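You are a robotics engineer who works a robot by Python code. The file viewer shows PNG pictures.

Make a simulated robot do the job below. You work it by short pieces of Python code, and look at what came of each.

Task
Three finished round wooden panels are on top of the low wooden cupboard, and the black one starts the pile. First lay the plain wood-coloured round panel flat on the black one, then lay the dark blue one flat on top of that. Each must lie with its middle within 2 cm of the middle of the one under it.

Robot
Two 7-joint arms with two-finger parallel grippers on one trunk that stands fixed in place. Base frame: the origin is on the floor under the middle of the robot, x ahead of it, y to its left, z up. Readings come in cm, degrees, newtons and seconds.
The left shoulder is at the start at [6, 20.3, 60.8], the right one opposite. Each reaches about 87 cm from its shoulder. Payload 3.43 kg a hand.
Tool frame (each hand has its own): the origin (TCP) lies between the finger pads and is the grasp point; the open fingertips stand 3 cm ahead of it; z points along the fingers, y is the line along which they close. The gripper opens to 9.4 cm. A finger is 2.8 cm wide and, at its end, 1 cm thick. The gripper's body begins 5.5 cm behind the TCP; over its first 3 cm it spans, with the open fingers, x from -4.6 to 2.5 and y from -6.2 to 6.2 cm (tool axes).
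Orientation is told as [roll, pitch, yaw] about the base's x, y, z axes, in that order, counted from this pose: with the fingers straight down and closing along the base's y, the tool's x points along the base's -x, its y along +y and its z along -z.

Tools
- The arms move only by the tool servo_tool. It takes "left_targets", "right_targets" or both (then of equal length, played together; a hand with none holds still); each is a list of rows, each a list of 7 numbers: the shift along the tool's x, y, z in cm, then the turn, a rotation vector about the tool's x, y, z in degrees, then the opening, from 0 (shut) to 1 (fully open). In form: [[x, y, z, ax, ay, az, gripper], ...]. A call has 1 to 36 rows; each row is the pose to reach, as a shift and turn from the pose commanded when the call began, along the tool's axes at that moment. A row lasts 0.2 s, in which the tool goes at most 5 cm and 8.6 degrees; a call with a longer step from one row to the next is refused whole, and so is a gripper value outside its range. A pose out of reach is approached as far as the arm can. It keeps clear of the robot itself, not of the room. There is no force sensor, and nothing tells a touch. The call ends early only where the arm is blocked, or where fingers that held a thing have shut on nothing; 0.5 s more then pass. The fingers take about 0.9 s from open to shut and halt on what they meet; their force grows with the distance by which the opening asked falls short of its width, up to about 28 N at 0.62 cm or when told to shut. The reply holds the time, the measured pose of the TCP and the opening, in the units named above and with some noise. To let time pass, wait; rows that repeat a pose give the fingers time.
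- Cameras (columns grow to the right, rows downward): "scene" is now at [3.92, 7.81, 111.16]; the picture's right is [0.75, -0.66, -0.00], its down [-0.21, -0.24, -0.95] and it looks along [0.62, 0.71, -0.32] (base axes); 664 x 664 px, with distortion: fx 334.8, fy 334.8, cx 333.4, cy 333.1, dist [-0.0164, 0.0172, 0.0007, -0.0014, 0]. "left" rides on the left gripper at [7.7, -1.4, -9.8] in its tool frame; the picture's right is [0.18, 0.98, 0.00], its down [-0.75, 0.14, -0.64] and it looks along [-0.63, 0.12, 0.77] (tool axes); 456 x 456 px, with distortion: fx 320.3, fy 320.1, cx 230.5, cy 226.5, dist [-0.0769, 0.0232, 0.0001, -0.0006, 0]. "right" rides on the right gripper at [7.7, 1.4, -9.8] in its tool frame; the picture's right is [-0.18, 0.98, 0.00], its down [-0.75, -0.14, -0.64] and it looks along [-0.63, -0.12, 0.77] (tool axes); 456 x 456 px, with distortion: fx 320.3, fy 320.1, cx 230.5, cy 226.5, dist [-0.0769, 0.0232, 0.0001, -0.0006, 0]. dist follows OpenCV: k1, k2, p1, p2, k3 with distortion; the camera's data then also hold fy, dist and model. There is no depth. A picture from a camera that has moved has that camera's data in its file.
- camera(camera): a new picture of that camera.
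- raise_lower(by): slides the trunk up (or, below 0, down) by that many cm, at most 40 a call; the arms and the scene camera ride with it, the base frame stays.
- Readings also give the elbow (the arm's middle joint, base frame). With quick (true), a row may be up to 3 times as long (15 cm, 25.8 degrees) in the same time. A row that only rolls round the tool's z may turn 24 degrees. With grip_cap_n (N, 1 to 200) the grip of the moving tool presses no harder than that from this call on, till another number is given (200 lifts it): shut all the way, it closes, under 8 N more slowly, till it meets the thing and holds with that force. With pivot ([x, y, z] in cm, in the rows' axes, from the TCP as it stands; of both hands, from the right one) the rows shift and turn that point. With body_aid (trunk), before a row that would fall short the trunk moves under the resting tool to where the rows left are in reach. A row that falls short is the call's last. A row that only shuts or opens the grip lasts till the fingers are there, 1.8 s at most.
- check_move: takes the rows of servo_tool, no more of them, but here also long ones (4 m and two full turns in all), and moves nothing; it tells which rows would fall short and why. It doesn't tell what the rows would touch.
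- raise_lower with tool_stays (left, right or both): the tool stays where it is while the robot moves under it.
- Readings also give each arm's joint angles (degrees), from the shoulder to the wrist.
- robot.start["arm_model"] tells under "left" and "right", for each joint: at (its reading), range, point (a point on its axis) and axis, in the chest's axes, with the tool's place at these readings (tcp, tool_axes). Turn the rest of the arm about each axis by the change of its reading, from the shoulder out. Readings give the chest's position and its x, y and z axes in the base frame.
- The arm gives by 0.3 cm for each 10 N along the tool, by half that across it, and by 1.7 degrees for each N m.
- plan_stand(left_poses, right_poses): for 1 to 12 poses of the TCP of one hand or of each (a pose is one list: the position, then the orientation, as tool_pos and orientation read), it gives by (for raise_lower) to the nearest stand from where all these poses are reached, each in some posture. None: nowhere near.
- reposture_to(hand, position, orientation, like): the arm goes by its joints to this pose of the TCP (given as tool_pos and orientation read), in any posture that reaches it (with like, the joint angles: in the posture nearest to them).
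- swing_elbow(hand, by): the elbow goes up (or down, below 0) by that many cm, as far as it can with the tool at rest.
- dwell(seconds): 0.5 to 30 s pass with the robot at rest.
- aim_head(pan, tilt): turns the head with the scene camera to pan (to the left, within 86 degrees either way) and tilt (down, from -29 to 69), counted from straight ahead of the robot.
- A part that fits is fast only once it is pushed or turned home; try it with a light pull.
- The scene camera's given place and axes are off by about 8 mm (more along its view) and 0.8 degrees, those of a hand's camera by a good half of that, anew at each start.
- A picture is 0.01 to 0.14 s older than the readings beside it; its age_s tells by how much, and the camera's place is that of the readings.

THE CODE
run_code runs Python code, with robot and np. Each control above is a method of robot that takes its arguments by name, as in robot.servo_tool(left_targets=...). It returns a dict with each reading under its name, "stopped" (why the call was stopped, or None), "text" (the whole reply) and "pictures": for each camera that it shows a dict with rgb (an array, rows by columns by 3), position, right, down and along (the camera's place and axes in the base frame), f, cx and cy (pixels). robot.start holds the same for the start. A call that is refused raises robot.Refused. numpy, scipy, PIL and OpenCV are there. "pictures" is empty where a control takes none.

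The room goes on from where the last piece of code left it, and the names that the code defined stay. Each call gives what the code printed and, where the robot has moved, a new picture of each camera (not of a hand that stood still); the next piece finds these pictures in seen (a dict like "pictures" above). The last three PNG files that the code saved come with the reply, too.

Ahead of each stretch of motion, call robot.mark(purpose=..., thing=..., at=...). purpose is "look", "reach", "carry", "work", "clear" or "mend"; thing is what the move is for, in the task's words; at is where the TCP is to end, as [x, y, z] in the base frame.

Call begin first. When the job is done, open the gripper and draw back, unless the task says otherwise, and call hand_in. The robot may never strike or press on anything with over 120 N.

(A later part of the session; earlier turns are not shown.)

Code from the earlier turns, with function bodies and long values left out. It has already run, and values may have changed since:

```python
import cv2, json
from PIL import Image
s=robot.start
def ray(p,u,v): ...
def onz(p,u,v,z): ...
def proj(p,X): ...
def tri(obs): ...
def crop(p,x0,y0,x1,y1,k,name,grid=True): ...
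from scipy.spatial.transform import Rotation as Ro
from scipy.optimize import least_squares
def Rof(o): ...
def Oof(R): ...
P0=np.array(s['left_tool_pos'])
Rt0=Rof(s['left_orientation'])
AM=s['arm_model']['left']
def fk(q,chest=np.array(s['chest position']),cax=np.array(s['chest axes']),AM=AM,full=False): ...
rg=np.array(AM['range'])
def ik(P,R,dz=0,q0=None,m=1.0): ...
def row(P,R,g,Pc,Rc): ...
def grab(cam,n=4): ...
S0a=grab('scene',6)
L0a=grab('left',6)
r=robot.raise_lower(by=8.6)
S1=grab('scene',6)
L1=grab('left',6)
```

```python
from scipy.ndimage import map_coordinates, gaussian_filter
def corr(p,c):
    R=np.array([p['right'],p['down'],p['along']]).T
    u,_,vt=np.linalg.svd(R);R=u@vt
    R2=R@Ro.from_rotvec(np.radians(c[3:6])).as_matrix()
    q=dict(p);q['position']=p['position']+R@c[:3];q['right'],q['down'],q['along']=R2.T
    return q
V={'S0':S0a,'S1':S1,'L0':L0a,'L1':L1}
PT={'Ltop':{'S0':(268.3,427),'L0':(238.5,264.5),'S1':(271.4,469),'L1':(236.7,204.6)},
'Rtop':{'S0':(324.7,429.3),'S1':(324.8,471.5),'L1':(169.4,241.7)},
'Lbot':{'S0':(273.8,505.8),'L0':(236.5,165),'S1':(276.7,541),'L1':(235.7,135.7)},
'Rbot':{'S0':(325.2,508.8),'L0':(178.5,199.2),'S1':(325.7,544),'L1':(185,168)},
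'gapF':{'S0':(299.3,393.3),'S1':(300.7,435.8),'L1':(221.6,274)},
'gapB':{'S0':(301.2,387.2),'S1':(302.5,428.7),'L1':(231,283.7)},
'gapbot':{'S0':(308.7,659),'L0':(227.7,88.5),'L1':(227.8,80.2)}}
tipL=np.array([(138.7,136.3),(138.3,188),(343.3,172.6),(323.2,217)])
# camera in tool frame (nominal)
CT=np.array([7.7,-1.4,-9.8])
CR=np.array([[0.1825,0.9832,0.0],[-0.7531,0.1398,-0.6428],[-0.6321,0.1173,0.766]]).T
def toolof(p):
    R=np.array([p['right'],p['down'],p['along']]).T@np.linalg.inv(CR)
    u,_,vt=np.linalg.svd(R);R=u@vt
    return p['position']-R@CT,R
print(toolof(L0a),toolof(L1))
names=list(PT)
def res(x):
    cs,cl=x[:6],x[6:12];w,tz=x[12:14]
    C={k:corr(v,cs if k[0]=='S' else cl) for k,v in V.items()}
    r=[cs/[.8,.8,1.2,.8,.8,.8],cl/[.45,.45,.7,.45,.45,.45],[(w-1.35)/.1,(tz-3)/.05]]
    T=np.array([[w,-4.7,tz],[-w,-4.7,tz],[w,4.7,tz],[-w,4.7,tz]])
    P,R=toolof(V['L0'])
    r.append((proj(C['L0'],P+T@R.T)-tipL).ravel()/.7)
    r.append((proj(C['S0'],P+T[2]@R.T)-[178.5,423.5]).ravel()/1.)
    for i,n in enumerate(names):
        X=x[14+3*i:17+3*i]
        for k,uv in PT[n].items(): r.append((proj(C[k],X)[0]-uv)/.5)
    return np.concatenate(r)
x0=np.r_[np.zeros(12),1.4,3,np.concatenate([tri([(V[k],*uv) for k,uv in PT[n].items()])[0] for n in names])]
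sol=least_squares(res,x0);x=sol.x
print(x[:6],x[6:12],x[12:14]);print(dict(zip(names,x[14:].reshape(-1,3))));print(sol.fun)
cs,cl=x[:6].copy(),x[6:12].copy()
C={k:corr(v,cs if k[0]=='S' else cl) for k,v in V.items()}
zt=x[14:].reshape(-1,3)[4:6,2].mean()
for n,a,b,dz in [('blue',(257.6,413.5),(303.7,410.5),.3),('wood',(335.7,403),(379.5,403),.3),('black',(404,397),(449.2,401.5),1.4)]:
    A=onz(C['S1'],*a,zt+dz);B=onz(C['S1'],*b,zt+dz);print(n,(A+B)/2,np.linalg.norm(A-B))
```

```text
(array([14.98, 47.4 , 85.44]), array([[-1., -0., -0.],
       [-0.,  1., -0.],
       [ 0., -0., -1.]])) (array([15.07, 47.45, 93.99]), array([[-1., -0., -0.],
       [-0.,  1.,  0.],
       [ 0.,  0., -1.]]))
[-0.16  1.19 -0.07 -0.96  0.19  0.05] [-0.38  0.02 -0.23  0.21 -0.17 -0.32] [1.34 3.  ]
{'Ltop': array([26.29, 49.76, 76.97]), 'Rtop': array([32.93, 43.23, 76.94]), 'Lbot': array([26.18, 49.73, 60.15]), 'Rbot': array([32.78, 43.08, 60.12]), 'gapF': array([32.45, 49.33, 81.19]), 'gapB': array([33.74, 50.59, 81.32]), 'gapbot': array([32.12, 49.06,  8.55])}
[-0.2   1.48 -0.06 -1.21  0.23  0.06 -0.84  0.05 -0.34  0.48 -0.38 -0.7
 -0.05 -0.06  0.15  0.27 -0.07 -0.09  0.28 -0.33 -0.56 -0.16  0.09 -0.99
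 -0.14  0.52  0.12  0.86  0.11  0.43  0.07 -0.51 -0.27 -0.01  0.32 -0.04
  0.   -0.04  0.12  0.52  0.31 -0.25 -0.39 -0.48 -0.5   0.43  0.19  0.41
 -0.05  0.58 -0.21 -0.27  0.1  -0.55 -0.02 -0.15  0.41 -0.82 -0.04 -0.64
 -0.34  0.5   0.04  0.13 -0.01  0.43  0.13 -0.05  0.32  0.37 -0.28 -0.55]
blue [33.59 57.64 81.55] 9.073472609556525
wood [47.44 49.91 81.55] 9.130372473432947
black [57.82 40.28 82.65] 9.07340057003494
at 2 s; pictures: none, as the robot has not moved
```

```python
Pc=np.array([15.05,47.4,94.02]);Rc=Rof([0,0,0])
def chk(ps):
    return robot.check_move(left_targets=[row(p[:3],Rof(p[3:]),1,Pc,Rc) for p in ps])['text']
for t in (0,-4,-8,-12):
    ps=[[30,50,91,0,t,0],[47.4,49.9,88,0,t,0],[47.4,49.9,84.4,0,t,0],[47.4,49.9,87.5,0,t,0],[57.8,40.3,87.7,0,t,10],[57.8,40.3,86,0,t,10],[57.8,40.3,88.5,0,t,10],[33.6,57.6,88,0,t,20],[33.6,57.6,84.4,0,t,20]]
    print(t,Rof([0,t,0])[:,2],chk(ps))
    for p in (ps[1],ps[6]): print('   ',*ik(np.array(p[:3]),Rof(p[3:]),8.6))
```

```text
0 [ 0.  0. -1.] left hand would fall short: row 5, 6, 7 (row 5: joint 6 at its end (1 is at the shoulder); short by 4.6 cm and 3.0 degrees; another posture of the arm reaches the last pose; with body_aid the robot looks for a place from which the rows are in reach)
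    [ 23.34  22.91   8.32  42.1  -23.71 107.92 -24.66] 0.0004728028952557967 0.0005880766585677975
    [ -0.26  41.25 -28.85  19.09  -0.14 114.   -11.09] 1.3825440946620486 1.9245538565674778
-4 [ 0.07  0.   -1.  ] left hand would fall short: row 7 (row 7: joint 6 at its end (1 is at the shoulder); short by 1.1 cm and 0.0 degrees; another posture of the arm reaches the last pose; with body_aid the robot looks for a place from which the rows are in reach)
    [ 26.23  19.34  11.1   47.94 -22.21 102.2  -23.58] 0.0003549037206601607 0.0004620606997986212
    [  1.49  42.33 -25.29  14.96  -1.57 114.   -10.63] 0.49583041670784306 0.6399092515707673
-8 [ 0.14  0.   -0.99] every row is in reach
    [ 29.26  16.11  13.46  53.17 -20.4   96.59 -23.14] 0.000278834177767635 0.00037675211198156513
    [  6.12  35.27   1.83  27.19 -22.46 106.04  -4.58] 0.0010910692170360576 0.0014035963748412318
-12 [ 0.21  0.   -0.98] every row is in reach
    [ 32.36  13.11  15.43  57.98 -18.27  91.02 -23.27] 0.0002251438745675622 0.00031304475419047066
    [  8.3   28.94   6.3   39.27 -24.2   97.17  -1.46] 0.0004907193103539172 0.0006722159362441245
at 2 s; pictures: scene
```

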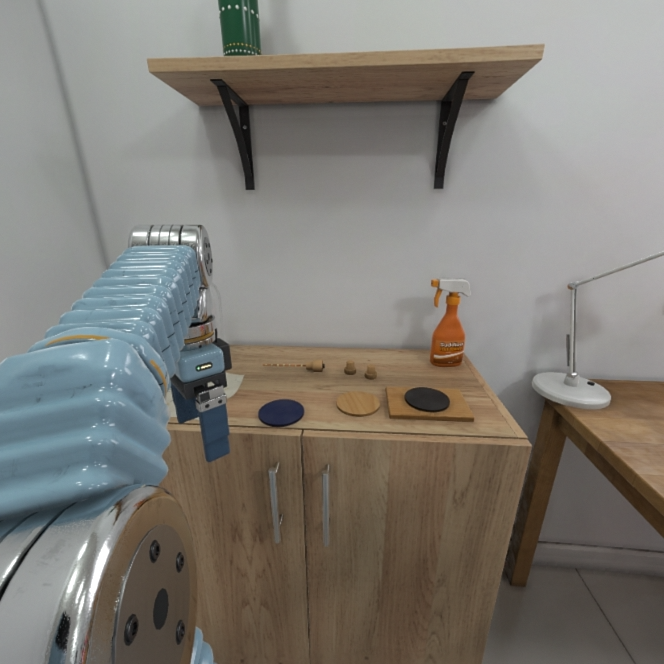

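```python
from scipy.spatial.transform import Slerp
from scipy.interpolate import PchipInterpolator
G=1.0
def mkrows(wps,g=None,vmax=3.5,nmin=3,amax=6.0):
    # wps: list of (pos, ori); smooth path with ease in/out
    Ps=np.array([Pc]+[w[0] for w in wps],float);Os=np.array([Oof(Rc)]+[w[1] for w in wps],float)
    d=np.maximum(np.linalg.norm(np.diff(Ps,axis=0),axis=1),np.linalg.norm(np.diff(Os,axis=0),axis=1)*vmax/amax)+1e-6
    S=np.r_[0,np.cumsum(d)]
    f=PchipInterpolator(S,np.c_[Ps,Os])
    n=max(nmin,int(np.ceil(S[-1]*1.5/vmax)))
    t=np.arange(1,n+1)/n;e=3*t**2-2*t**3
    g=G if g is None else g
    return [row(v[:3],Rof(v[3:]),g,Pc,Rc) for v in f(e*S[-1])],Ps[-1],Rof(Os[-1]),g
def go(wps,g=None,vmax=3.5,nmin=3,**kw):
    global Pc,Rc,G,last
    rows,P,R,g=mkrows(wps,g,vmax,nmin)
    c=robot.check_move(left_targets=rows)['text']
    if 'every row is in reach' not in c: print('NOT MOVED',c);return None
    r=robot.servo_tool(left_targets=rows,**kw);last=r
    Pc,Rc,G=P,R,g
    print('cmd',Pc,Oof(Rc),'| got',r['left_tool_pos'],r['left_orientation'],r['left_gripper_width'],r['left_joint angles'],r['chest position'],r['stopped'])
    return r
OR=[0,-8,0]
robot.mark(purpose='reach',thing='plain wood-coloured round panel',at=[47.2,49.9,84.6])
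r=go([([40,49.4,90.5],OR)],vmax=4.2)
L2=grab('left',6);S2=grab('scene',4);L2['r']=r;print(toolof(L2))
crop(L2,0,0,456,320,3,'a.png')
```

```text
cmd [40.  49.4 90.5] [ 0. -8.  0.] | got [39.88, 49.38, 90.52] [-0.2, -7.7, 0.2] 9.4 [50.7, 3.6, 30.6, 65.2, -17.6, 96.6, -26.0] [0.14, 0.02, 69.32] None
(array([39.88, 49.41, 90.52]), array([[-0.99, -0.01,  0.13],
       [-0.01,  1.  , -0.  ],
       [-0.13, -0.  , -0.99]]))
at 5 s; pictures: scene, left, a.png
```

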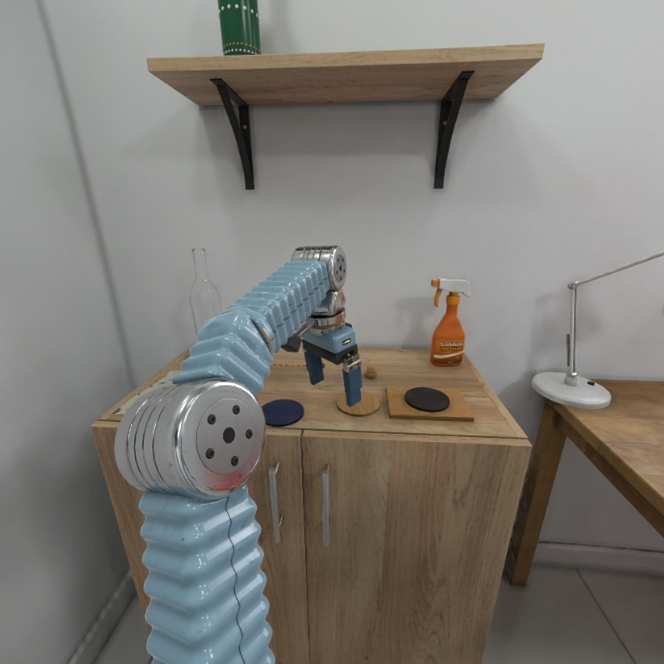

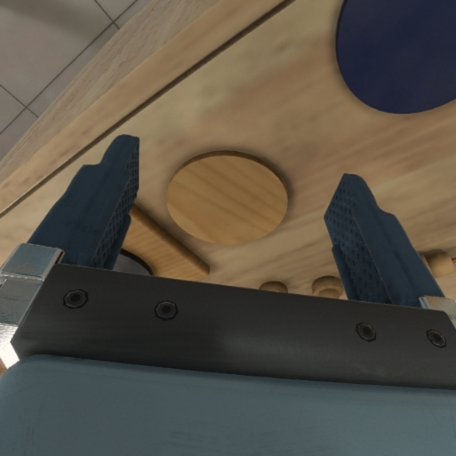

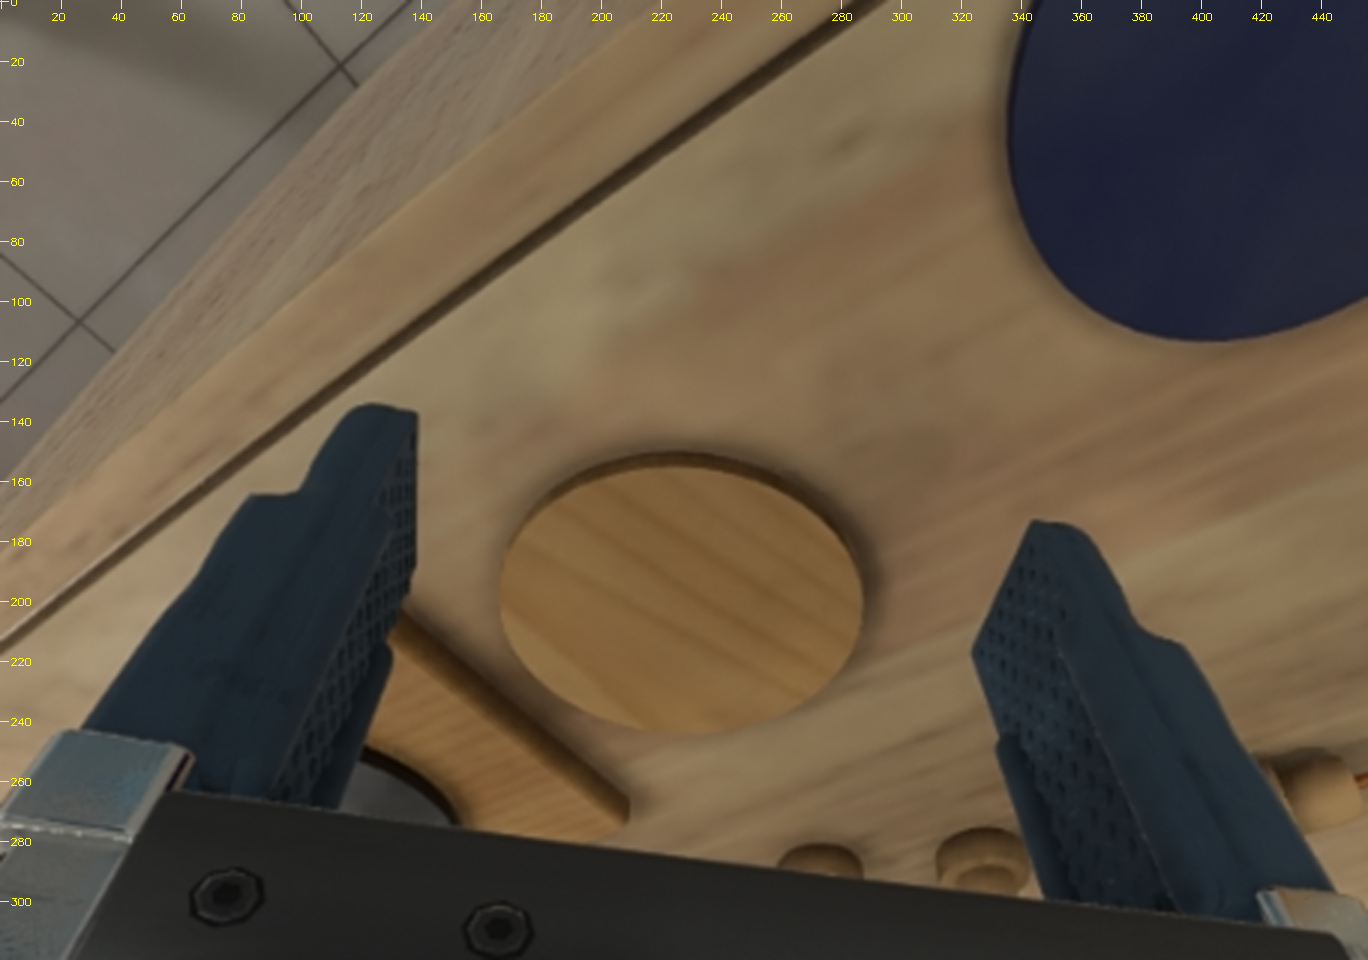

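```python
def rays(p,uv):
    K=np.array([[p['f'],0,p['cx']],[0,p.get('fy',p['f']),p['cy']],[0,0,1.]])
    n=cv2.undistortPoints(np.array(uv,float).reshape(-1,1,2),K,np.array(p['dist'],float)).reshape(-1,2)
    return p['along']+n[:,:1]*p['right']+n[:,1:]*p['down']
def onzs(p,uv,z):
    d=rays(p,uv);return p['position']+d*((z-p['position'][2])/d[:,2:])
def circ(c,r,z,n=120):
    a=np.linspace(0,2*np.pi,n,endpoint=False);return np.c_[c[0]+r*np.cos(a),c[1]+r*np.sin(a),np.full(n,z)],np.c_[np.cos(a),np.sin(a)]
def outline(p,c,r,z0,z1,n=120):
    X,N=circ(c,r,z1,n)
    near=((p['position'][:2]-X[:,:2])*N).sum(1)>0
    X[near,2]=z0
    uv=proj(p,X);T=proj(p,X+np.c_[-N[:,1],N[:,0],0*N[:,0]]*.01)-uv
    Nn=np.c_[T[:,1],-T[:,0]];Nn/=np.linalg.norm(Nn,axis=1)[:,None]
    out=proj(p,X+np.c_[N,0*N[:,0]]*.01)-uv
    Nn*=np.sign((out*Nn).sum(1))[:,None]
    return uv,Nn,near
hm=np.zeros((456,456),np.uint8)
cv2.fillPoly(hm,[np.array([(0,268),(20,242),(27,241),(64,192),(82,164),(99,162),(115,135),(125,133),(139,135),(139,190),(130,212),(131,222),(113,269),(346,298),(331,250),(322,217),(342,172),(358,173),(365,180),(380,208),(395,213),(445,297),(455,297),(455,455),(0,455)])],1)
hm=cv2.dilate(hm,np.ones((7,7),np.uint8))
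def feat(im,kind):
    im=im.astype(float)
    if kind=='dark': return -(im[...,0]+im[...,1])/2
    if kind=='wood': return (im[...,0]-1.5*im[...,2])
    if kind=='lum': return (im[...,0]+im[...,1])/2
def edges(p,uv,Nn,kind,w=5,thr=2,mask=None,sig=.7):
    F=gaussian_filter(feat(p['rgb'],kind),sig);H=F.shape[0]
    t=np.arange(-w,w+.01,.1);out=[]
    for a,n in zip(uv,Nn):
        q=a+t[:,None]*n
        if q.min()<2 or q.max()>H-3: continue
        if mask is not None and mask[q[:,1].round().astype(int),q[:,0].round().astype(int)].any(): continue
        v=map_coordinates(F,[q[:,1],q[:,0]],order=3,prefilter=False)
        g=-np.gradient(v,t);i=g.argmax()
        if g[i]>thr and 2<i<len(t)-3: out.append(q[i])
    return np.array(out).reshape(-1,2)
def silres(p,uv,c,r,z0,z1):
    A=onzs(p,uv,z0)[:,:2];B=onzs(p,uv,z1)[:,:2];d=B-A
    t=np.clip(((c-A)*d).sum(1)/((d*d).sum(1)+1e-12),0,1)
    Q=A+t[:,None]*d
    dist=np.linalg.norm(np.r_[c,z1]-p['position'])
    return (np.linalg.norm(Q-c,axis=1)-r)*p['f']/dist
def show(p,sets,box,k,name):
    x0,y0,x1,y1=box
    c=cv2.resize(np.ascontiguousarray(p['rgb'][y0:y1,x0:x1]),None,fx=k,fy=k,interpolation=cv2.INTER_CUBIC)
    for S_,col in zip(sets,[(255,0,0),(0,255,0),(0,255,255),(255,255,0),(255,0,255)]*3):
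        for u,v in S_: cv2.circle(c,(int((u-x0+.5)*k),int((v-y0+.5)*k)),1,col,-1)
    Image.fromarray(c).save(name)
V['L2']=L2
C={k:corr(v,cs if k[0]=='S' else cl) for k,v in V.items()}
DC={'blue':np.array([33.59,57.64]),'wood':np.array([47.44,49.91]),'black':np.array([57.82,40.28])}
zt=81.3;th=.45;rad=4.5;hb=1.1
E=[]
def addE(k,n,w=5):
    z0=zt+(hb if n=='black' else 0)
    m=hm if k[0]=='L' else None
    if n=='wood':
        uv,Nn,near=outline(C[k],DC[n],rad,z0+th,z0+th)
        e=edges(C[k],uv,Nn,'wood',w,1.5,m);E.append((k,n,'top',e))
    else:
        uv,Nn,near=outline(C[k],DC[n],rad,z0,z0+th)
        e=edges(C[k],uv,Nn,'dark',w,6,m);E.append((k,n,'sil',e))
    return uv,e
for k in('S0','S1'):
    o=[addE(k,n,2) for n in DC]
show(C['S1'],[a[1] for a in o],(245,375,485,455),6,'a.png')
o1=addE('L1','blue');o2=addE('L2','blue',8);o3=addE('L2','wood',6)
show(C['L2'],[*o2,*o3],(100,0,456,300),4,'b.png')
```

```text
at 5 s; pictures: a.png, b.png
```

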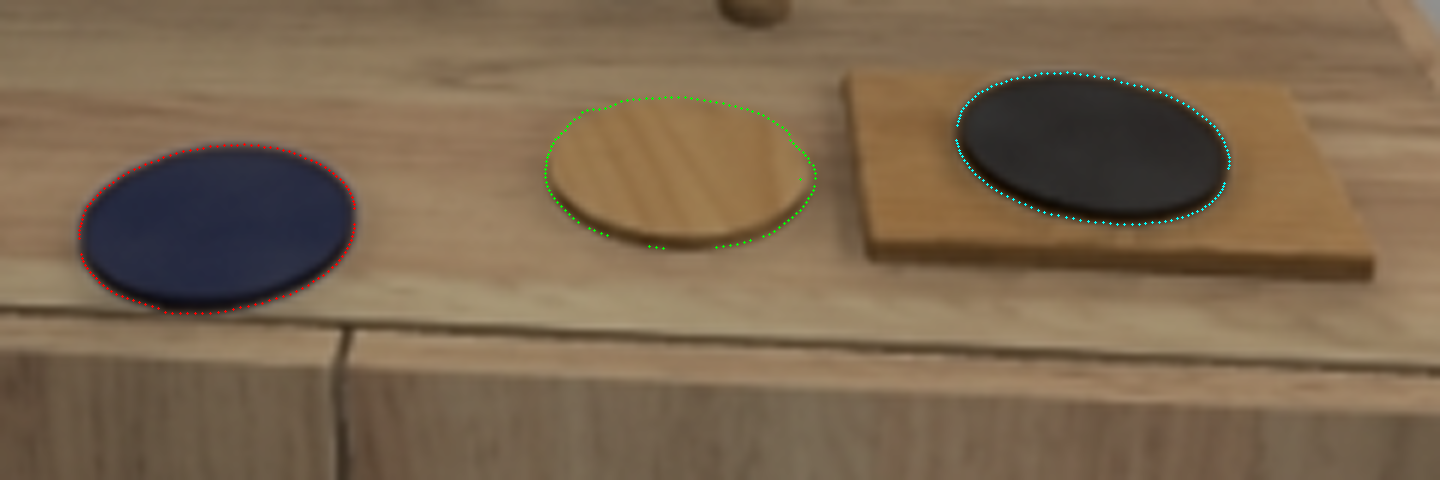

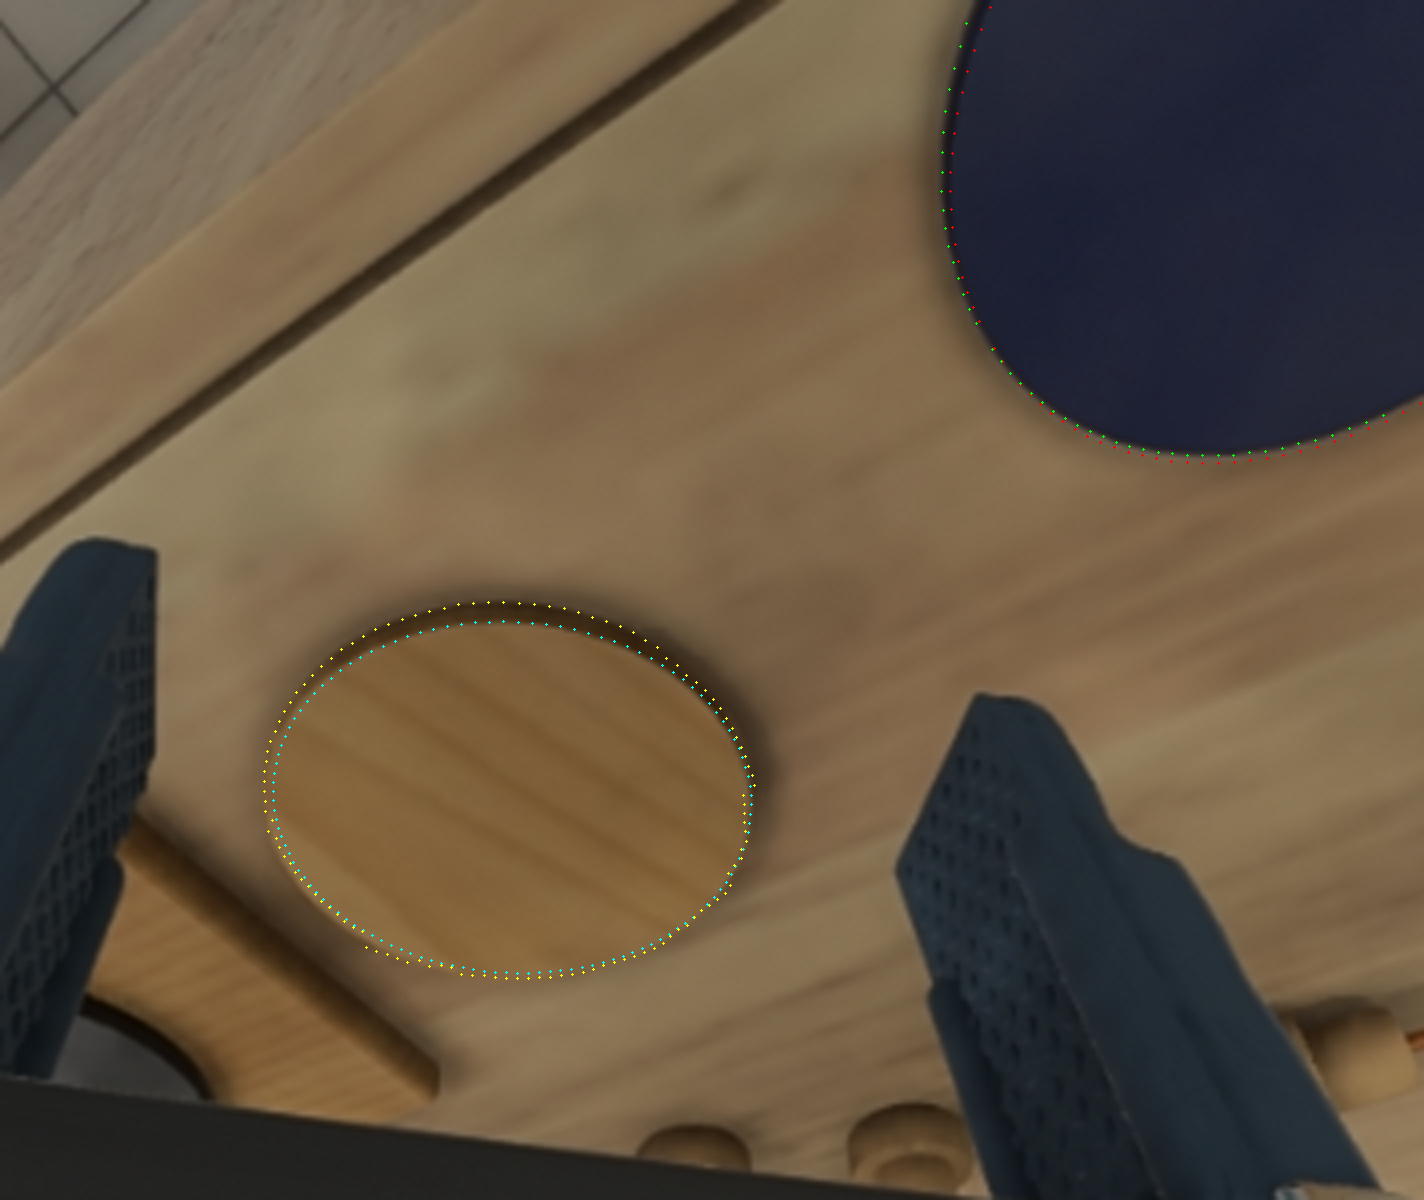

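```python
def addE(k,n,w=5,pc=None):
    z0=zt+(hb if n=='black' else 0)
    m=hm if k[0]=='L' else None
    uv,Nn,near=outline(C[k],DC[n],rad,z0,z0+th)
    e=edges(C[k],uv,Nn,'wood' if n=='wood' else 'dark',w,1.5 if n=='wood' else 6,m)
    if len(e): E.append((k,n,'sil',e))
    e2=np.zeros((0,2))
    if n=='wood' and k[0]=='L':
        uv2,Nn,near=outline(C[k],DC[n],rad,z0+th,z0+th)
        sel=np.linalg.norm(((uv2-uv)*Nn),axis=1)>2.5
        e2=edges(C[k],uv2[sel],Nn[sel],'lum',w,3,m)
        if len(e2): E.append((k,n,'top',e2))
    return uv,e,e2
E=[]
for k in('S0','S1'):
    for n in DC: addE(k,n,2)
addE('L1','blue');addE('L2','blue',8);addE('L2','wood',5);addE('L2','black',5)
def fit():
    global cs,cl,C,zt,th,rad,hb,DC,wt,tzt,RD
    keys=list(V);nP=len(names)
    def unpack(x):
        o=14+3*nP
        d=x[o:o+6].reshape(3,2);zt,th,hb=x[o+6:o+9];rd=x[o+9:o+12];bs,bl=x[o+12:o+14]
        pv=x[o+14:].reshape(-1,6)
        C={k:corr(V[k],(x[:6] if k[0]=='S' else x[6:12])+pv[i]) for i,k in enumerate(keys)}
        return dict(zip(DC,d)),zt,th,hb,dict(zip(DC,rd)),bs,bl,pv,C
    def res(x):
        d,zt,th,hb,rd,bs,bl,pv,C=unpack(x);w,tz=x[12:14]
        r=[x[:6]/[.8,.8,1.2,.8,.8,.8],x[6:12]/[.45,.45,.7,.45,.45,.45],[(w-1.35)/.1,(tz-3)/.03,bs/.3,bl/.3],(pv/[.04,.04,.04,.07,.07,.07]).ravel(),np.diff(list(rd.values()))/.05]
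        T=np.array([[w,-4.7,tz],[-w,-4.7,tz],[w,4.7,tz],[-w,4.7,tz]])
        P,R=toolof(V['L0'])
        r.append((proj(corr(V['L0'],x[6:12]),P+T@R.T)-tipL).ravel()/.5)
        r.append((proj(C['S0'],P+T[2]@R.T)-[178.5,423.5]).ravel()/1.)
        for i,n in enumerate(names):
            X=x[14+3*i:17+3*i]
            for k,uv in PT[n].items(): r.append((proj(C[k],X)[0]-uv)/.6)
        for k,n,ty,e in E:
            z0=zt+(hb if n=='black' else 0)
            rr=silres(C[k],e,d[n],rd[n],z0 if ty=='sil' else z0+th,z0+th)-((bs if k[0]=='S' else bl) if ty=='sil' else 0)
            r.append(rr/1.0)
        return np.concatenate(r)
    x0=np.r_[x[:14+3*nP],np.concatenate(list(DC.values())),zt,th,hb,rad,rad,rad,0,0,np.zeros(6*len(keys))]
    so=least_squares(res,x0,loss='soft_l1')
    DC,zt,th,hb,RD,bs,bl,pv,C=unpack(so.x);cs,cl=so.x[:6],so.x[6:12];wt,tzt=so.x[12:14];rad=np.mean(list(RD.values()))
    sd=np.sqrt(np.diag(np.linalg.inv(so.jac.T@so.jac)));o=14+3*nP
    print('cs',cs,'cl',cl,'tip',so.x[12:14]);print(DC,'zt %.2f th %.2f hb %.2f'%(zt,th,hb),{k:round(2*v,2) for k,v in RD.items()},'bias %.2f %.2f'%(bs,bl));print('sd',sd[o:o+12],'rms',np.sqrt(np.mean(so.fun**2)));print(pv)
fit()
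```

```text
cs [ 0.09  0.91 -0.12 -1.25 -0.07 -0.1 ] cl [-0.31  0.09 -0.23  0.46 -0.38 -0.43] tip [1.34 3.  ]
{'blue': array([33.39, 57.32]), 'wood': array([47.23, 49.75]), 'black': array([57.62, 40.17])} zt 81.45 th 0.53 hb 1.20 {'blue': np.float64(8.91), 'wood': np.float64(8.96), 'black': np.float64(8.91)} bias 0.08 0.09
sd [0.07 0.06 0.11 0.06 0.19 0.11 0.1  0.03 0.06 0.02 0.03 0.03] rms 0.5194939842807283
[[ 0.    0.01 -0.   -0.03  0.01  0.  ]
 [ 0.   -0.01  0.    0.02 -0.01 -0.  ]
 [ 0.    0.01 -0.   -0.02  0.01  0.  ]
 [ 0.01  0.03 -0.01 -0.02  0.01  0.01]
 [-0.01 -0.02  0.01  0.04 -0.02 -0.03]]
at 5 s; pictures: none, as the robot has not moved
```

```python
r=go([([47.4,49.75,86.1],OR)],vmax=3)
L3=grab('left',6);S3=grab('scene',4);print(toolof(L3))
V['L3']=L3;C['L3']=corr(L3,cl)
o=addE('L3','wood',6);ob=addE('L3','black',6)
show(C['L3'],[*o,ob[1]],(60,60,420,310),4,'a.png')
crop(S3,300,330,480,440,6,'b.png')
fit()
```

```text
cmd [47.4  49.75 86.1 ] [ 0. -8.  0.] | got [47.36, 49.79, 86.35] [-0.2, -7.5, 0.1] 9.4 [45.4, 16.5, 36.1, 58.3, -27.5, 95.0, -18.2] [0.19, 0.07, 69.3] None
(array([47.47, 49.75, 86.23]), array([[-0.99, -0.  ,  0.13],
       [-0.01,  1.  , -0.  ],
       [-0.13, -0.  , -0.99]]))
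cs [ 0.09  0.95 -0.15 -1.15 -0.08 -0.14] cl [-0.34  0.04 -0.23  0.3  -0.29 -0.41] tip [1.34 3.  ]
{'blue': array([33.4 , 57.32]), 'wood': array([47.25, 49.78]), 'black': array([57.68, 40.22])} zt 81.52 th 0.54 hb 1.20 {'blue': np.float64(8.93), 'wood': np.float64(8.99), 'black': np.float64(8.94)} bias 0.03 0.04
sd [0.05 0.05 0.08 0.04 0.12 0.06 0.08 0.03 0.03 0.02 0.02 0.02] rms 0.5403212197778618
[[ 0.    0.01  0.   -0.02  0.01  0.01]
 [-0.   -0.01 -0.    0.02 -0.01 -0.01]
 [ 0.    0.01 -0.   -0.02  0.01  0.  ]
 [ 0.01  0.03 -0.01 -0.01  0.    0.01]
 [-0.    0.01 -0.01 -0.   -0.   -0.03]
 [-0.   -0.08  0.02  0.03 -0.01 -0.  ]]
at 6 s; pictures: scene, left, a.png, b.png
```

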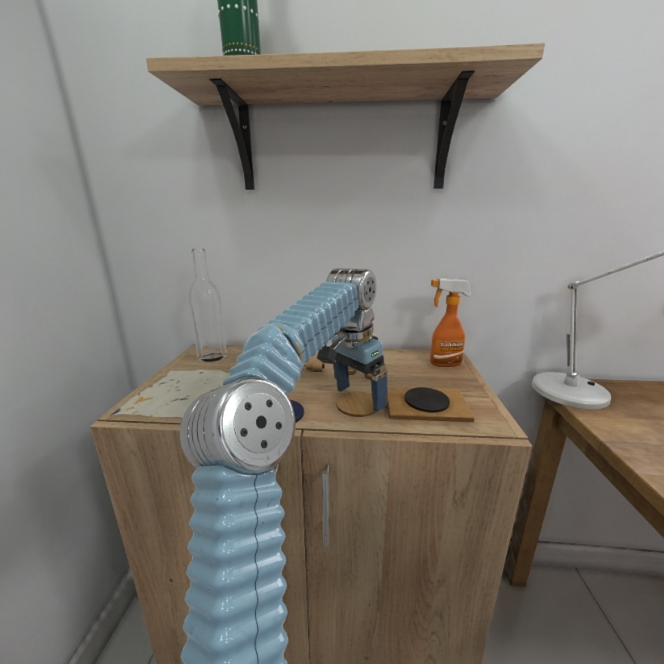

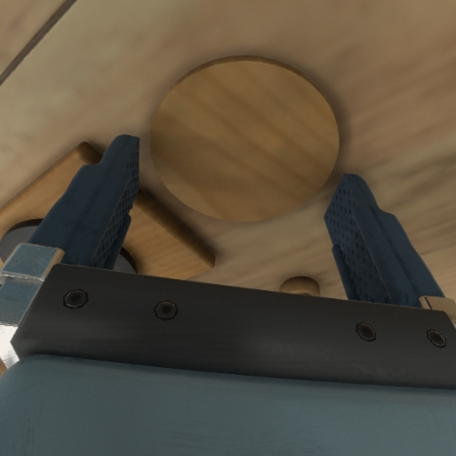

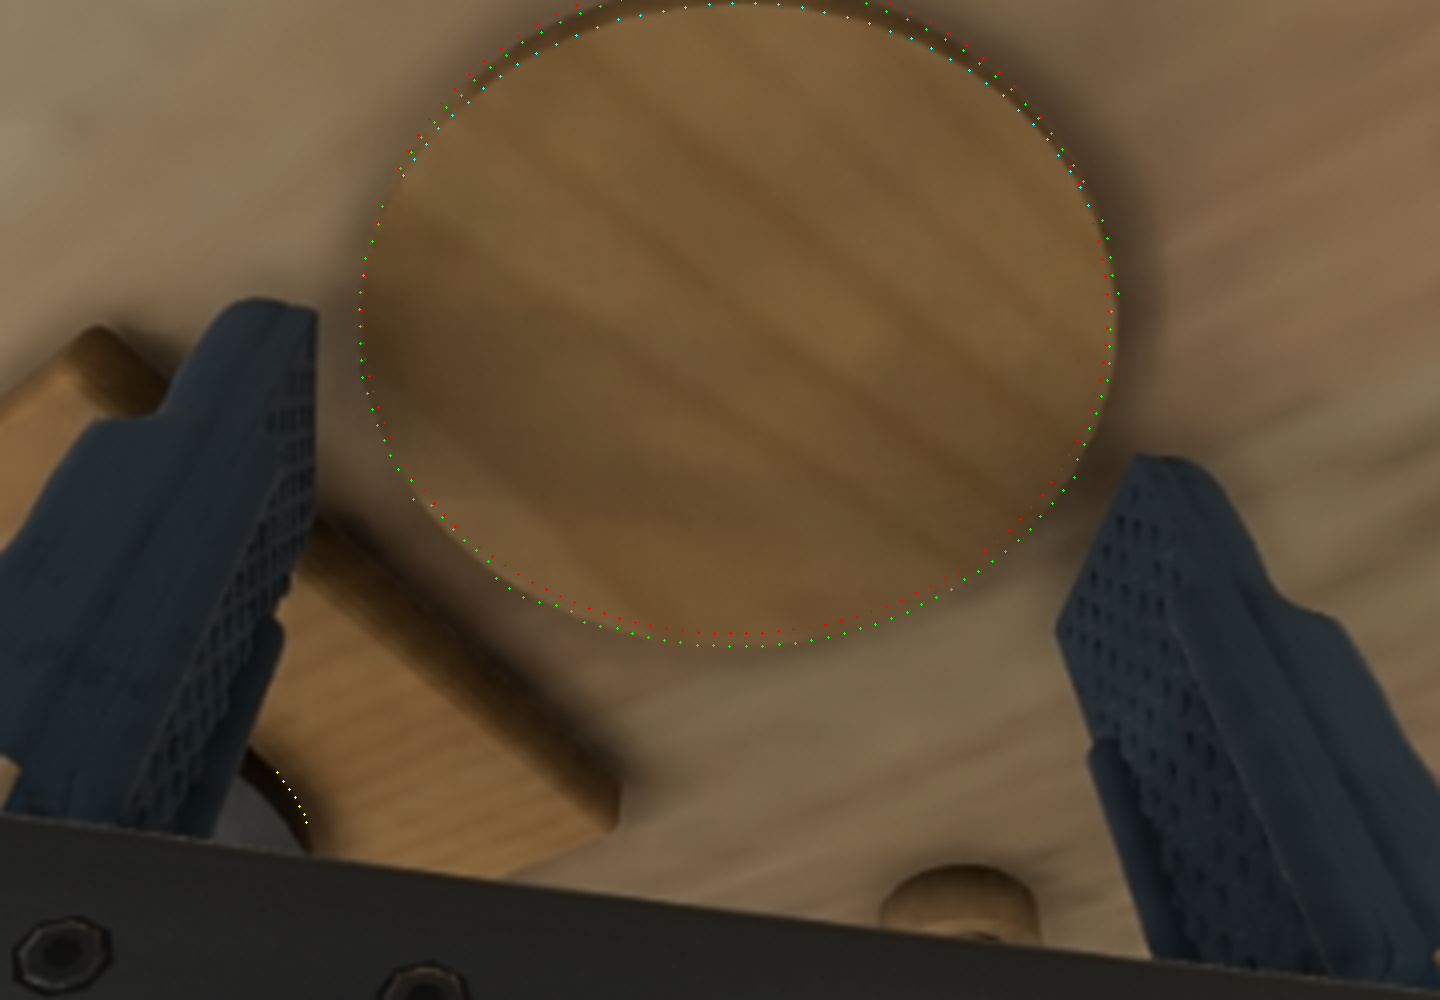

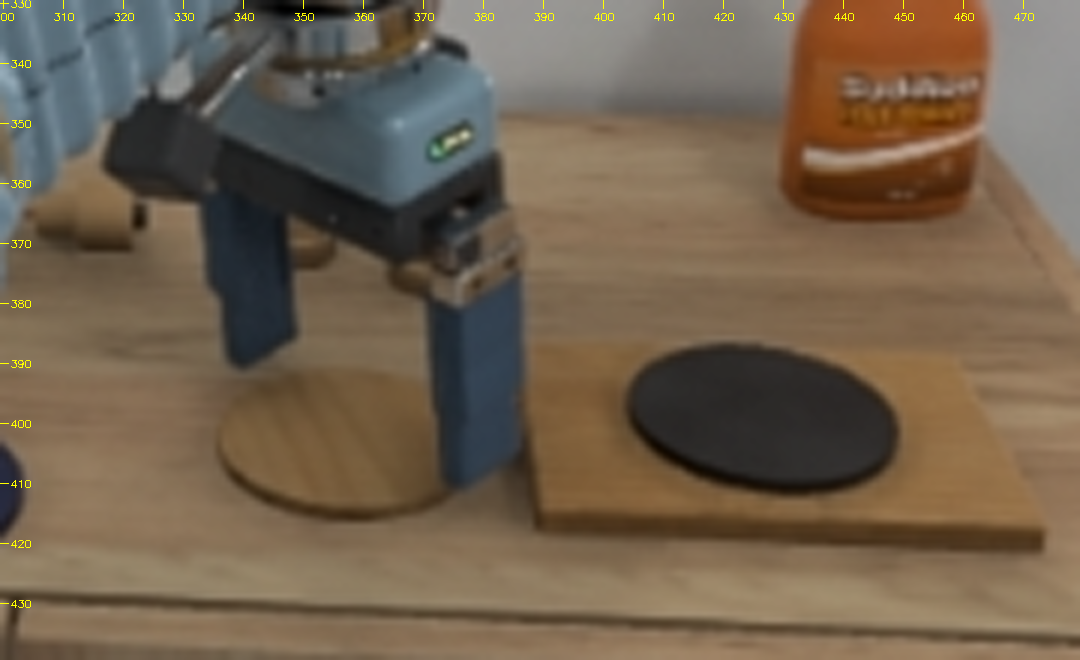

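```python
def tipsW(L,half=4.7):
    P,R=toolof(L);T=np.array([[wt,-half,3],[-wt,-half,3],[wt,half,3],[-wt,half,3]]);return P+T@R.T
def single(L,n,c0,z0,w=5,r=4.5,t=.52,name=None,box=(60,30,420,310),kind=None):
    p=corr(L,cl);xx=np.r_[c0,z0]
    for it in range(2):
        uv,Nn,near=outline(p,xx[:2],r,xx[2],xx[2]+t)
        kd=kind or ('wood' if n=='wood' else 'dark')
        e=edges(p,uv,Nn,kd,w if it==0 else 3,1.5 if kd=='wood' else 4,hm)
        so=least_squares(lambda y:silres(p,e,y[:2],r,y[2],y[2]+t),xx,loss='soft_l1',f_scale=.5);xx=so.x
    if name: show(p,[outline(p,xx[:2],r,xx[2],xx[2]+t)[0],e],box,4,name)
    print(n,'centre/bottom',xx,'n',len(e),'rms %.2f'%np.sqrt(np.mean(so.fun**2)))
    return xx
xx=single(L3,'wood',DC['wood'],zt)
print(tipsW(L3)-xx)
p=corr(L3,cl)
A=onz(p,214.5,256,zt);B=onz(p,86,141.5,zt);print(A,B,onz(p,213,267.5,zt+1.2),onz(p,77,151,zt+1.2))
nb=np.array([(A-B)[1],-(A-B)[0]]);nb/=np.linalg.norm(nb)
P,R=toolof(L3)
for t in ([-1.4,-5.7,3],[-1.4,-6.2,1.5]):
    q=P+R@np.array(t);print(q,'to board',-(q[:2]-A[:2])@nb)
```

```text
wood centre/bottom [47.3  49.8  81.62] n 120 rms 0.72
[[-0.75 -4.76  1.48]
 [ 1.92 -4.75  1.84]
 [-0.79  4.64  1.45]
 [ 1.88  4.65  1.8 ]]
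[56.19 49.72 81.52] [48.43 41.98 81.52] [55.88 49.65 82.72] [48.18 42.   82.72]
[49.27 44.05 83.46] to board 0.8732458278284209
[49.08 43.56 84.95] to board 0.6607008175116809
at 6 s; pictures: none, as the robot has not moved
```

```python
r=go([([47.35,49.8,84.6],OR)],vmax=1,nmin=3)
L4=grab('left',6);S4=grab('scene',4);print(toolof(L4))
xx=single(L4,'wood',DC['wood'],zt,name='a.png');print(tipsW(L4)-xx)
crop(S4,300,330,480,440,6,'b.png')
```

```text
cmd [47.35 49.8  84.6 ] [ 0. -8.  0.] | got [47.27, 49.78, 85.31] [-0.1, -8.0, 0.3] 9.38 [46.9, 15.3, 35.8, 62.0, -26.3, 91.7, -18.3] [0.17, 0.03, 69.32] None
(array([47.27, 49.69, 85.07]), array([[-0.99, -0.  ,  0.14],
       [-0.  ,  1.  ,  0.  ],
       [-0.14,  0.  , -0.99]]))
wood centre/bottom [47.2  49.77 81.58] n 103 rms 0.82
[[-0.82 -4.78  0.33]
 [ 1.85 -4.77  0.7 ]
 [-0.86  4.62  0.33]
 [ 1.8   4.63  0.71]]
at 7 s; pictures: scene, left, a.png, b.png
```

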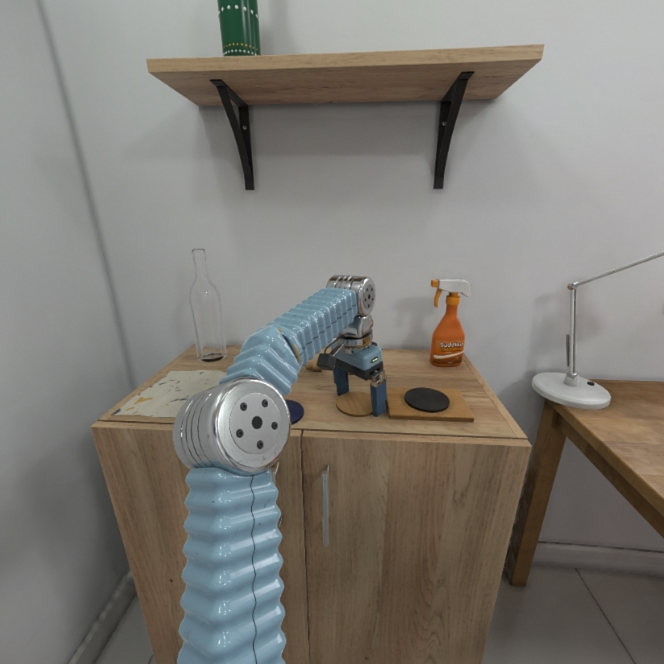

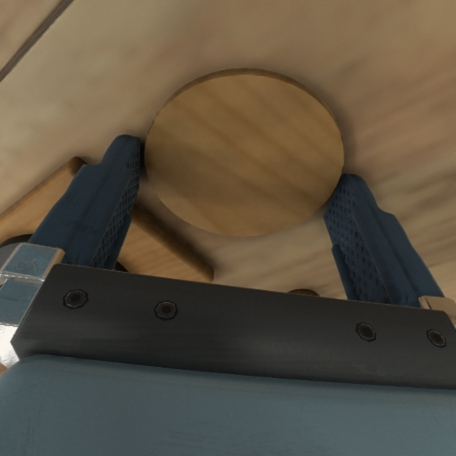

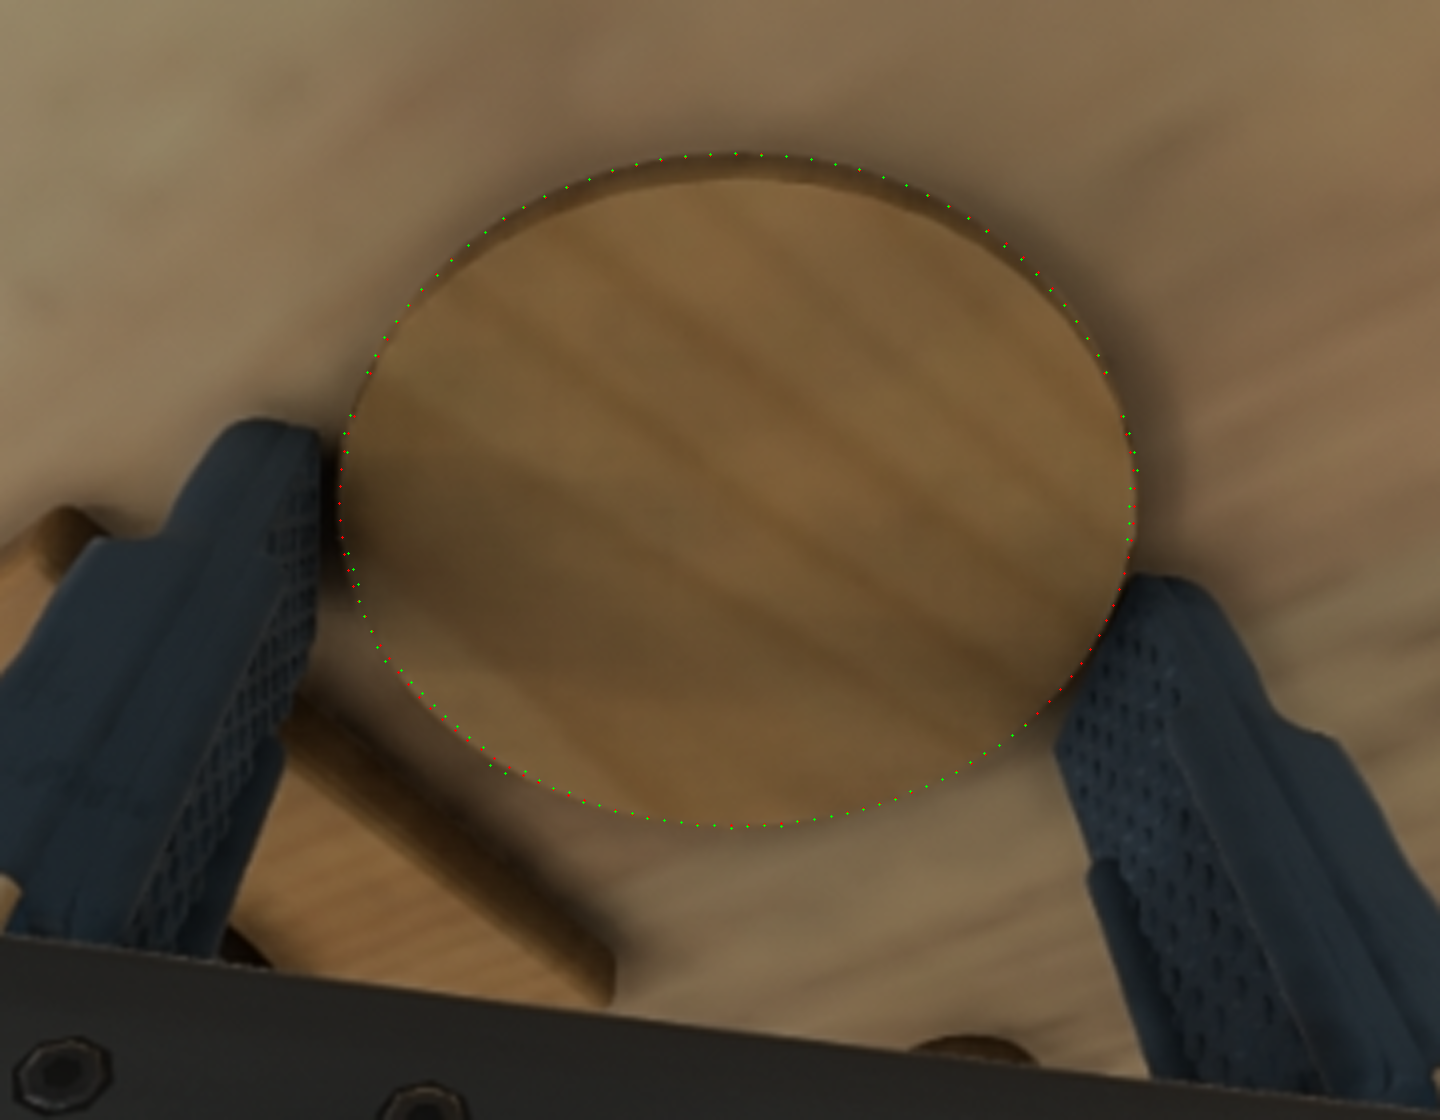

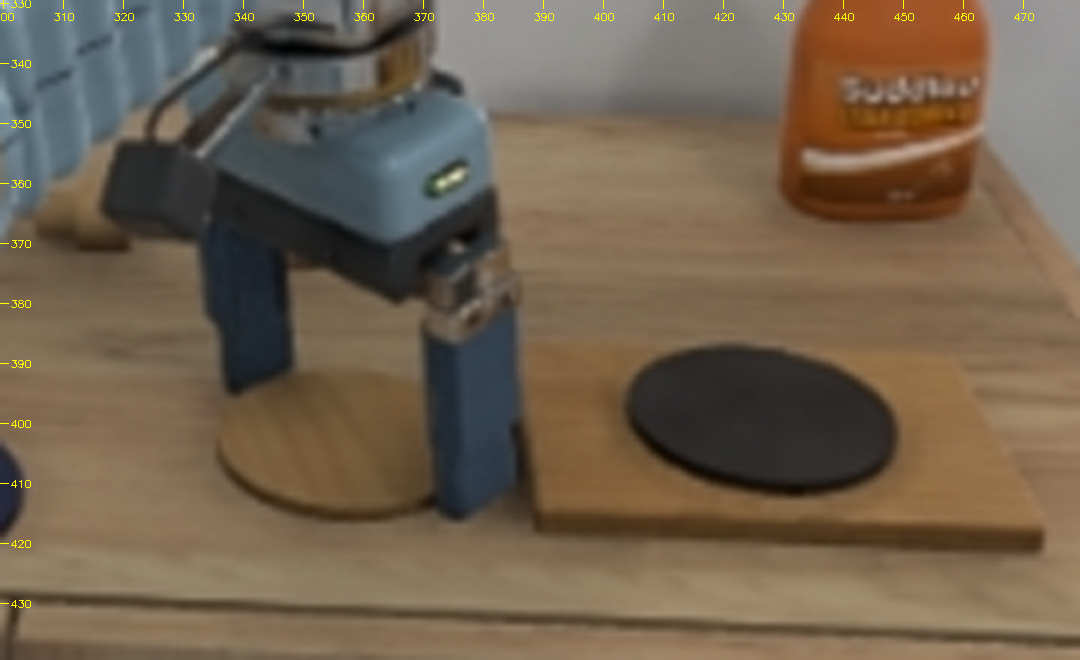

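```python
print(np.array(L4['poss']));print(np.array(L3['poss']));print(np.array(L2['poss']))
L5=grab('left',6);print(np.array(L5['poss']));P,R=toolof(L5);print(P,Oof(R))
xx=single(L5,'wood',DC['wood'],zt);print(tipsW(L5)-xx)
g=(255*(L5['rgb']/255.)**.55).astype(np.uint8)
crop(g,100,115,190,215,9,'a.png');crop(g,295,145,385,245,9,'b.png')
```

```text
[[38.29 48.24 93.7 ]
 [38.29 48.24 93.7 ]
 [38.29 48.24 93.7 ]
 [38.29 48.24 93.7 ]
 [38.29 48.24 93.7 ]
 [38.29 48.24 93.7 ]]
[[38.55 48.35 94.94]
 [38.55 48.35 94.94]
 [38.55 48.35 94.94]
 [38.55 48.35 94.94]
 [38.55 48.35 94.94]
 [38.55 48.35 94.94]]
[[30.95 48.   99.21]
 [30.95 48.   99.21]
 [30.95 48.   99.21]
 [30.95 48.   99.21]
 [30.95 48.   99.21]
 [30.95 48.   99.21]]
[[38.29 48.24 93.7 ]
 [38.29 48.24 93.7 ]
 [38.29 48.24 93.7 ]
 [38.29 48.24 93.7 ]
 [38.29 48.24 93.7 ]
 [38.29 48.24 93.7 ]]
[47.27 49.69 85.07] [ 0.05 -8.    0.28]
wood centre/bottom [47.2  49.77 81.58] n 102 rms 0.85
[[-0.82 -4.78  0.33]
 [ 1.85 -4.77  0.7 ]
 [-0.86  4.62  0.33]
 [ 1.8   4.63  0.71]]
at 7 s; pictures: a.png, b.png
```

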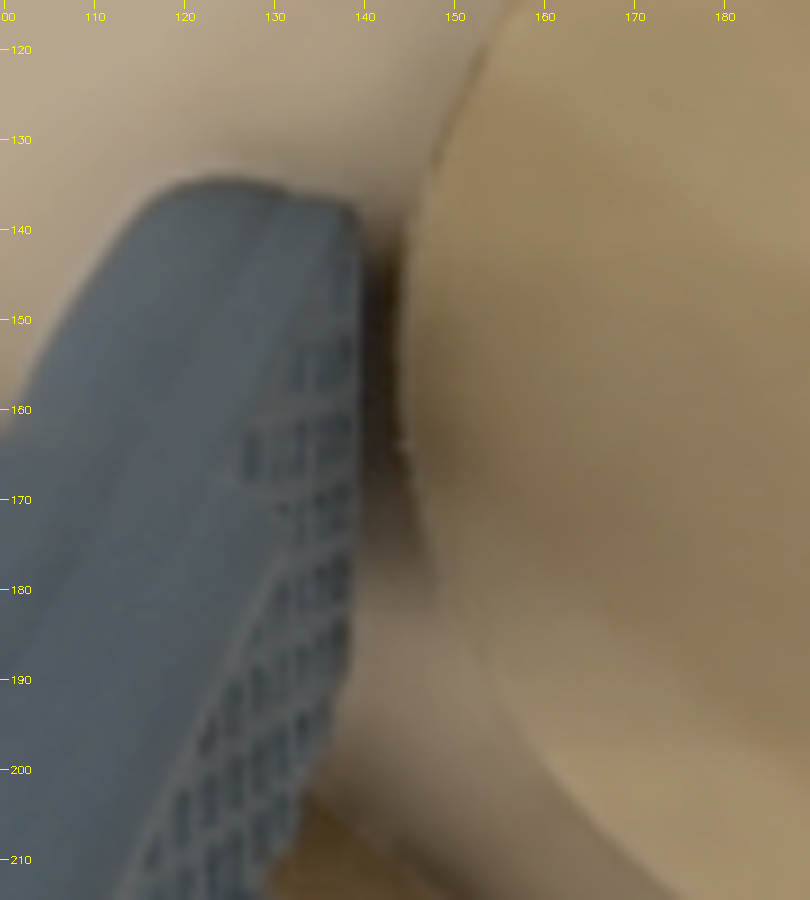

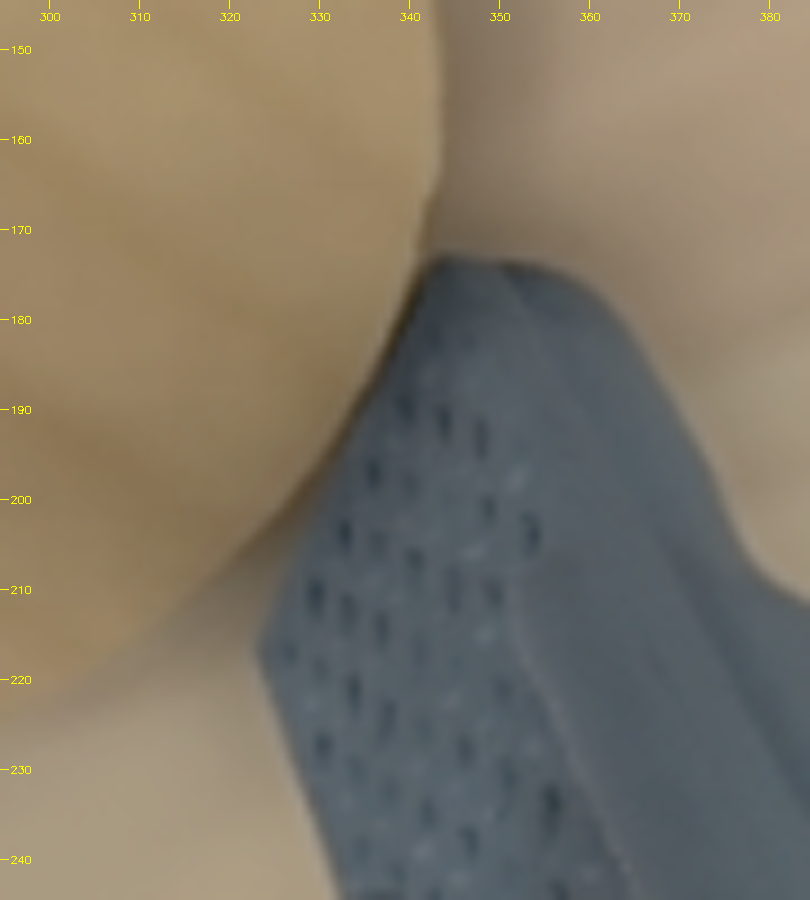

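```python
print(last['text']);print(last['pictures'].keys())
for k,p in last['pictures'].items():
    if k=='left': print(toolof(p)[0],Oof(toolof(p)[1]),p['age_s'])
for L in (L1,L2,L3,L5,seen['left']):
    P,R=toolof(L);print(P,Oof(R))
for S_ in (S1,S2,S3,S4): print(S_['position'],np.round(S_['along'],4).tolist())
for q,ch in [([61.4,-26.4,5.2,85.1,-9.0,104.2,-59.9],[.09,0,69.25]),([50.7,3.6,30.6,65.2,-17.6,96.6,-26.0],[.14,.02,69.25]),([45.4,16.5,36.1,58.3,-27.5,95.0,-18.2],[.19,.07,69.25]),([46.9,15.3,35.8,62.0,-26.3,91.7,-18.3],[.17,.03,69.25])]:
    P,R=fk(q,np.array(ch));print(P,Oof(R))
print(AM['at'])
```

```text
time: 7.0
left_tool_pos: [47.27, 49.78, 85.31]
left_orientation: [-0.1, -8.0, 0.3]
left_gripper_width: 9.38
left_joint angles: [46.9, 15.3, 35.8, 62.0, -26.3, 91.7, -18.3]
left_elbow: [15.88, 38.26, 97.01]
right_tool_pos: [42.46, -20.41, 94.34]
right_orientation: [-0.1, 0.0, 0.0]
right_gripper_width: 9.43
right_joint angles: [4.3, 10.6, 34.5, 70.3, -24.7, 109.8, 23.6]
right_elbow: [15.85, -30.27, 101.12]
left joints allow a turn about the tool's z of: [160.0, -190.0]
trunk travel left (down, up): [-24.9, 0.1]
chest position: [0.17, 0.03, 69.32]
chest axes: [[1.0, -0.0001, -0.0018], [0.0001, 1.0, -0.0002], [0.0018, 0.0002, 1.0]]
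head pan, tilt: [48.9, 18.6]
dict_keys([])
[15.07 47.45 93.99] [0.02 0.18 0.11]
[39.88 49.41 90.52] [-0.24 -7.69  0.33]
[47.47 49.75 86.23] [-0.23 -7.55  0.29]
[47.27 49.69 85.07] [ 0.05 -8.    0.28]
[47.27 49.69 85.07] [ 0.05 -8.    0.28]
[  3.93   7.81 119.75] [0.6232, 0.7139, -0.3194]
[  4.     7.85 119.75] [0.6231, 0.7137, -0.32]
[  4.05   7.87 119.79] [0.6229, 0.7137, -0.3204]
[  4.01   7.8  119.82] [0.6231, 0.7138, -0.3197]
[15.01 47.41 94.18] [0.04 0.09 0.  ]
[39.82 49.35 90.75] [-0.13 -7.77  0.14]
[47.3  49.81 86.46] [-0.11 -7.75  0.28]
[47.23 49.76 85.33] [ 0.03 -8.21  0.24]
[61.23, -26.41, 5.13, 85.1, -8.97, 104.21, -59.81]
at 7 s; pictures: none, as the robot has not moved
```

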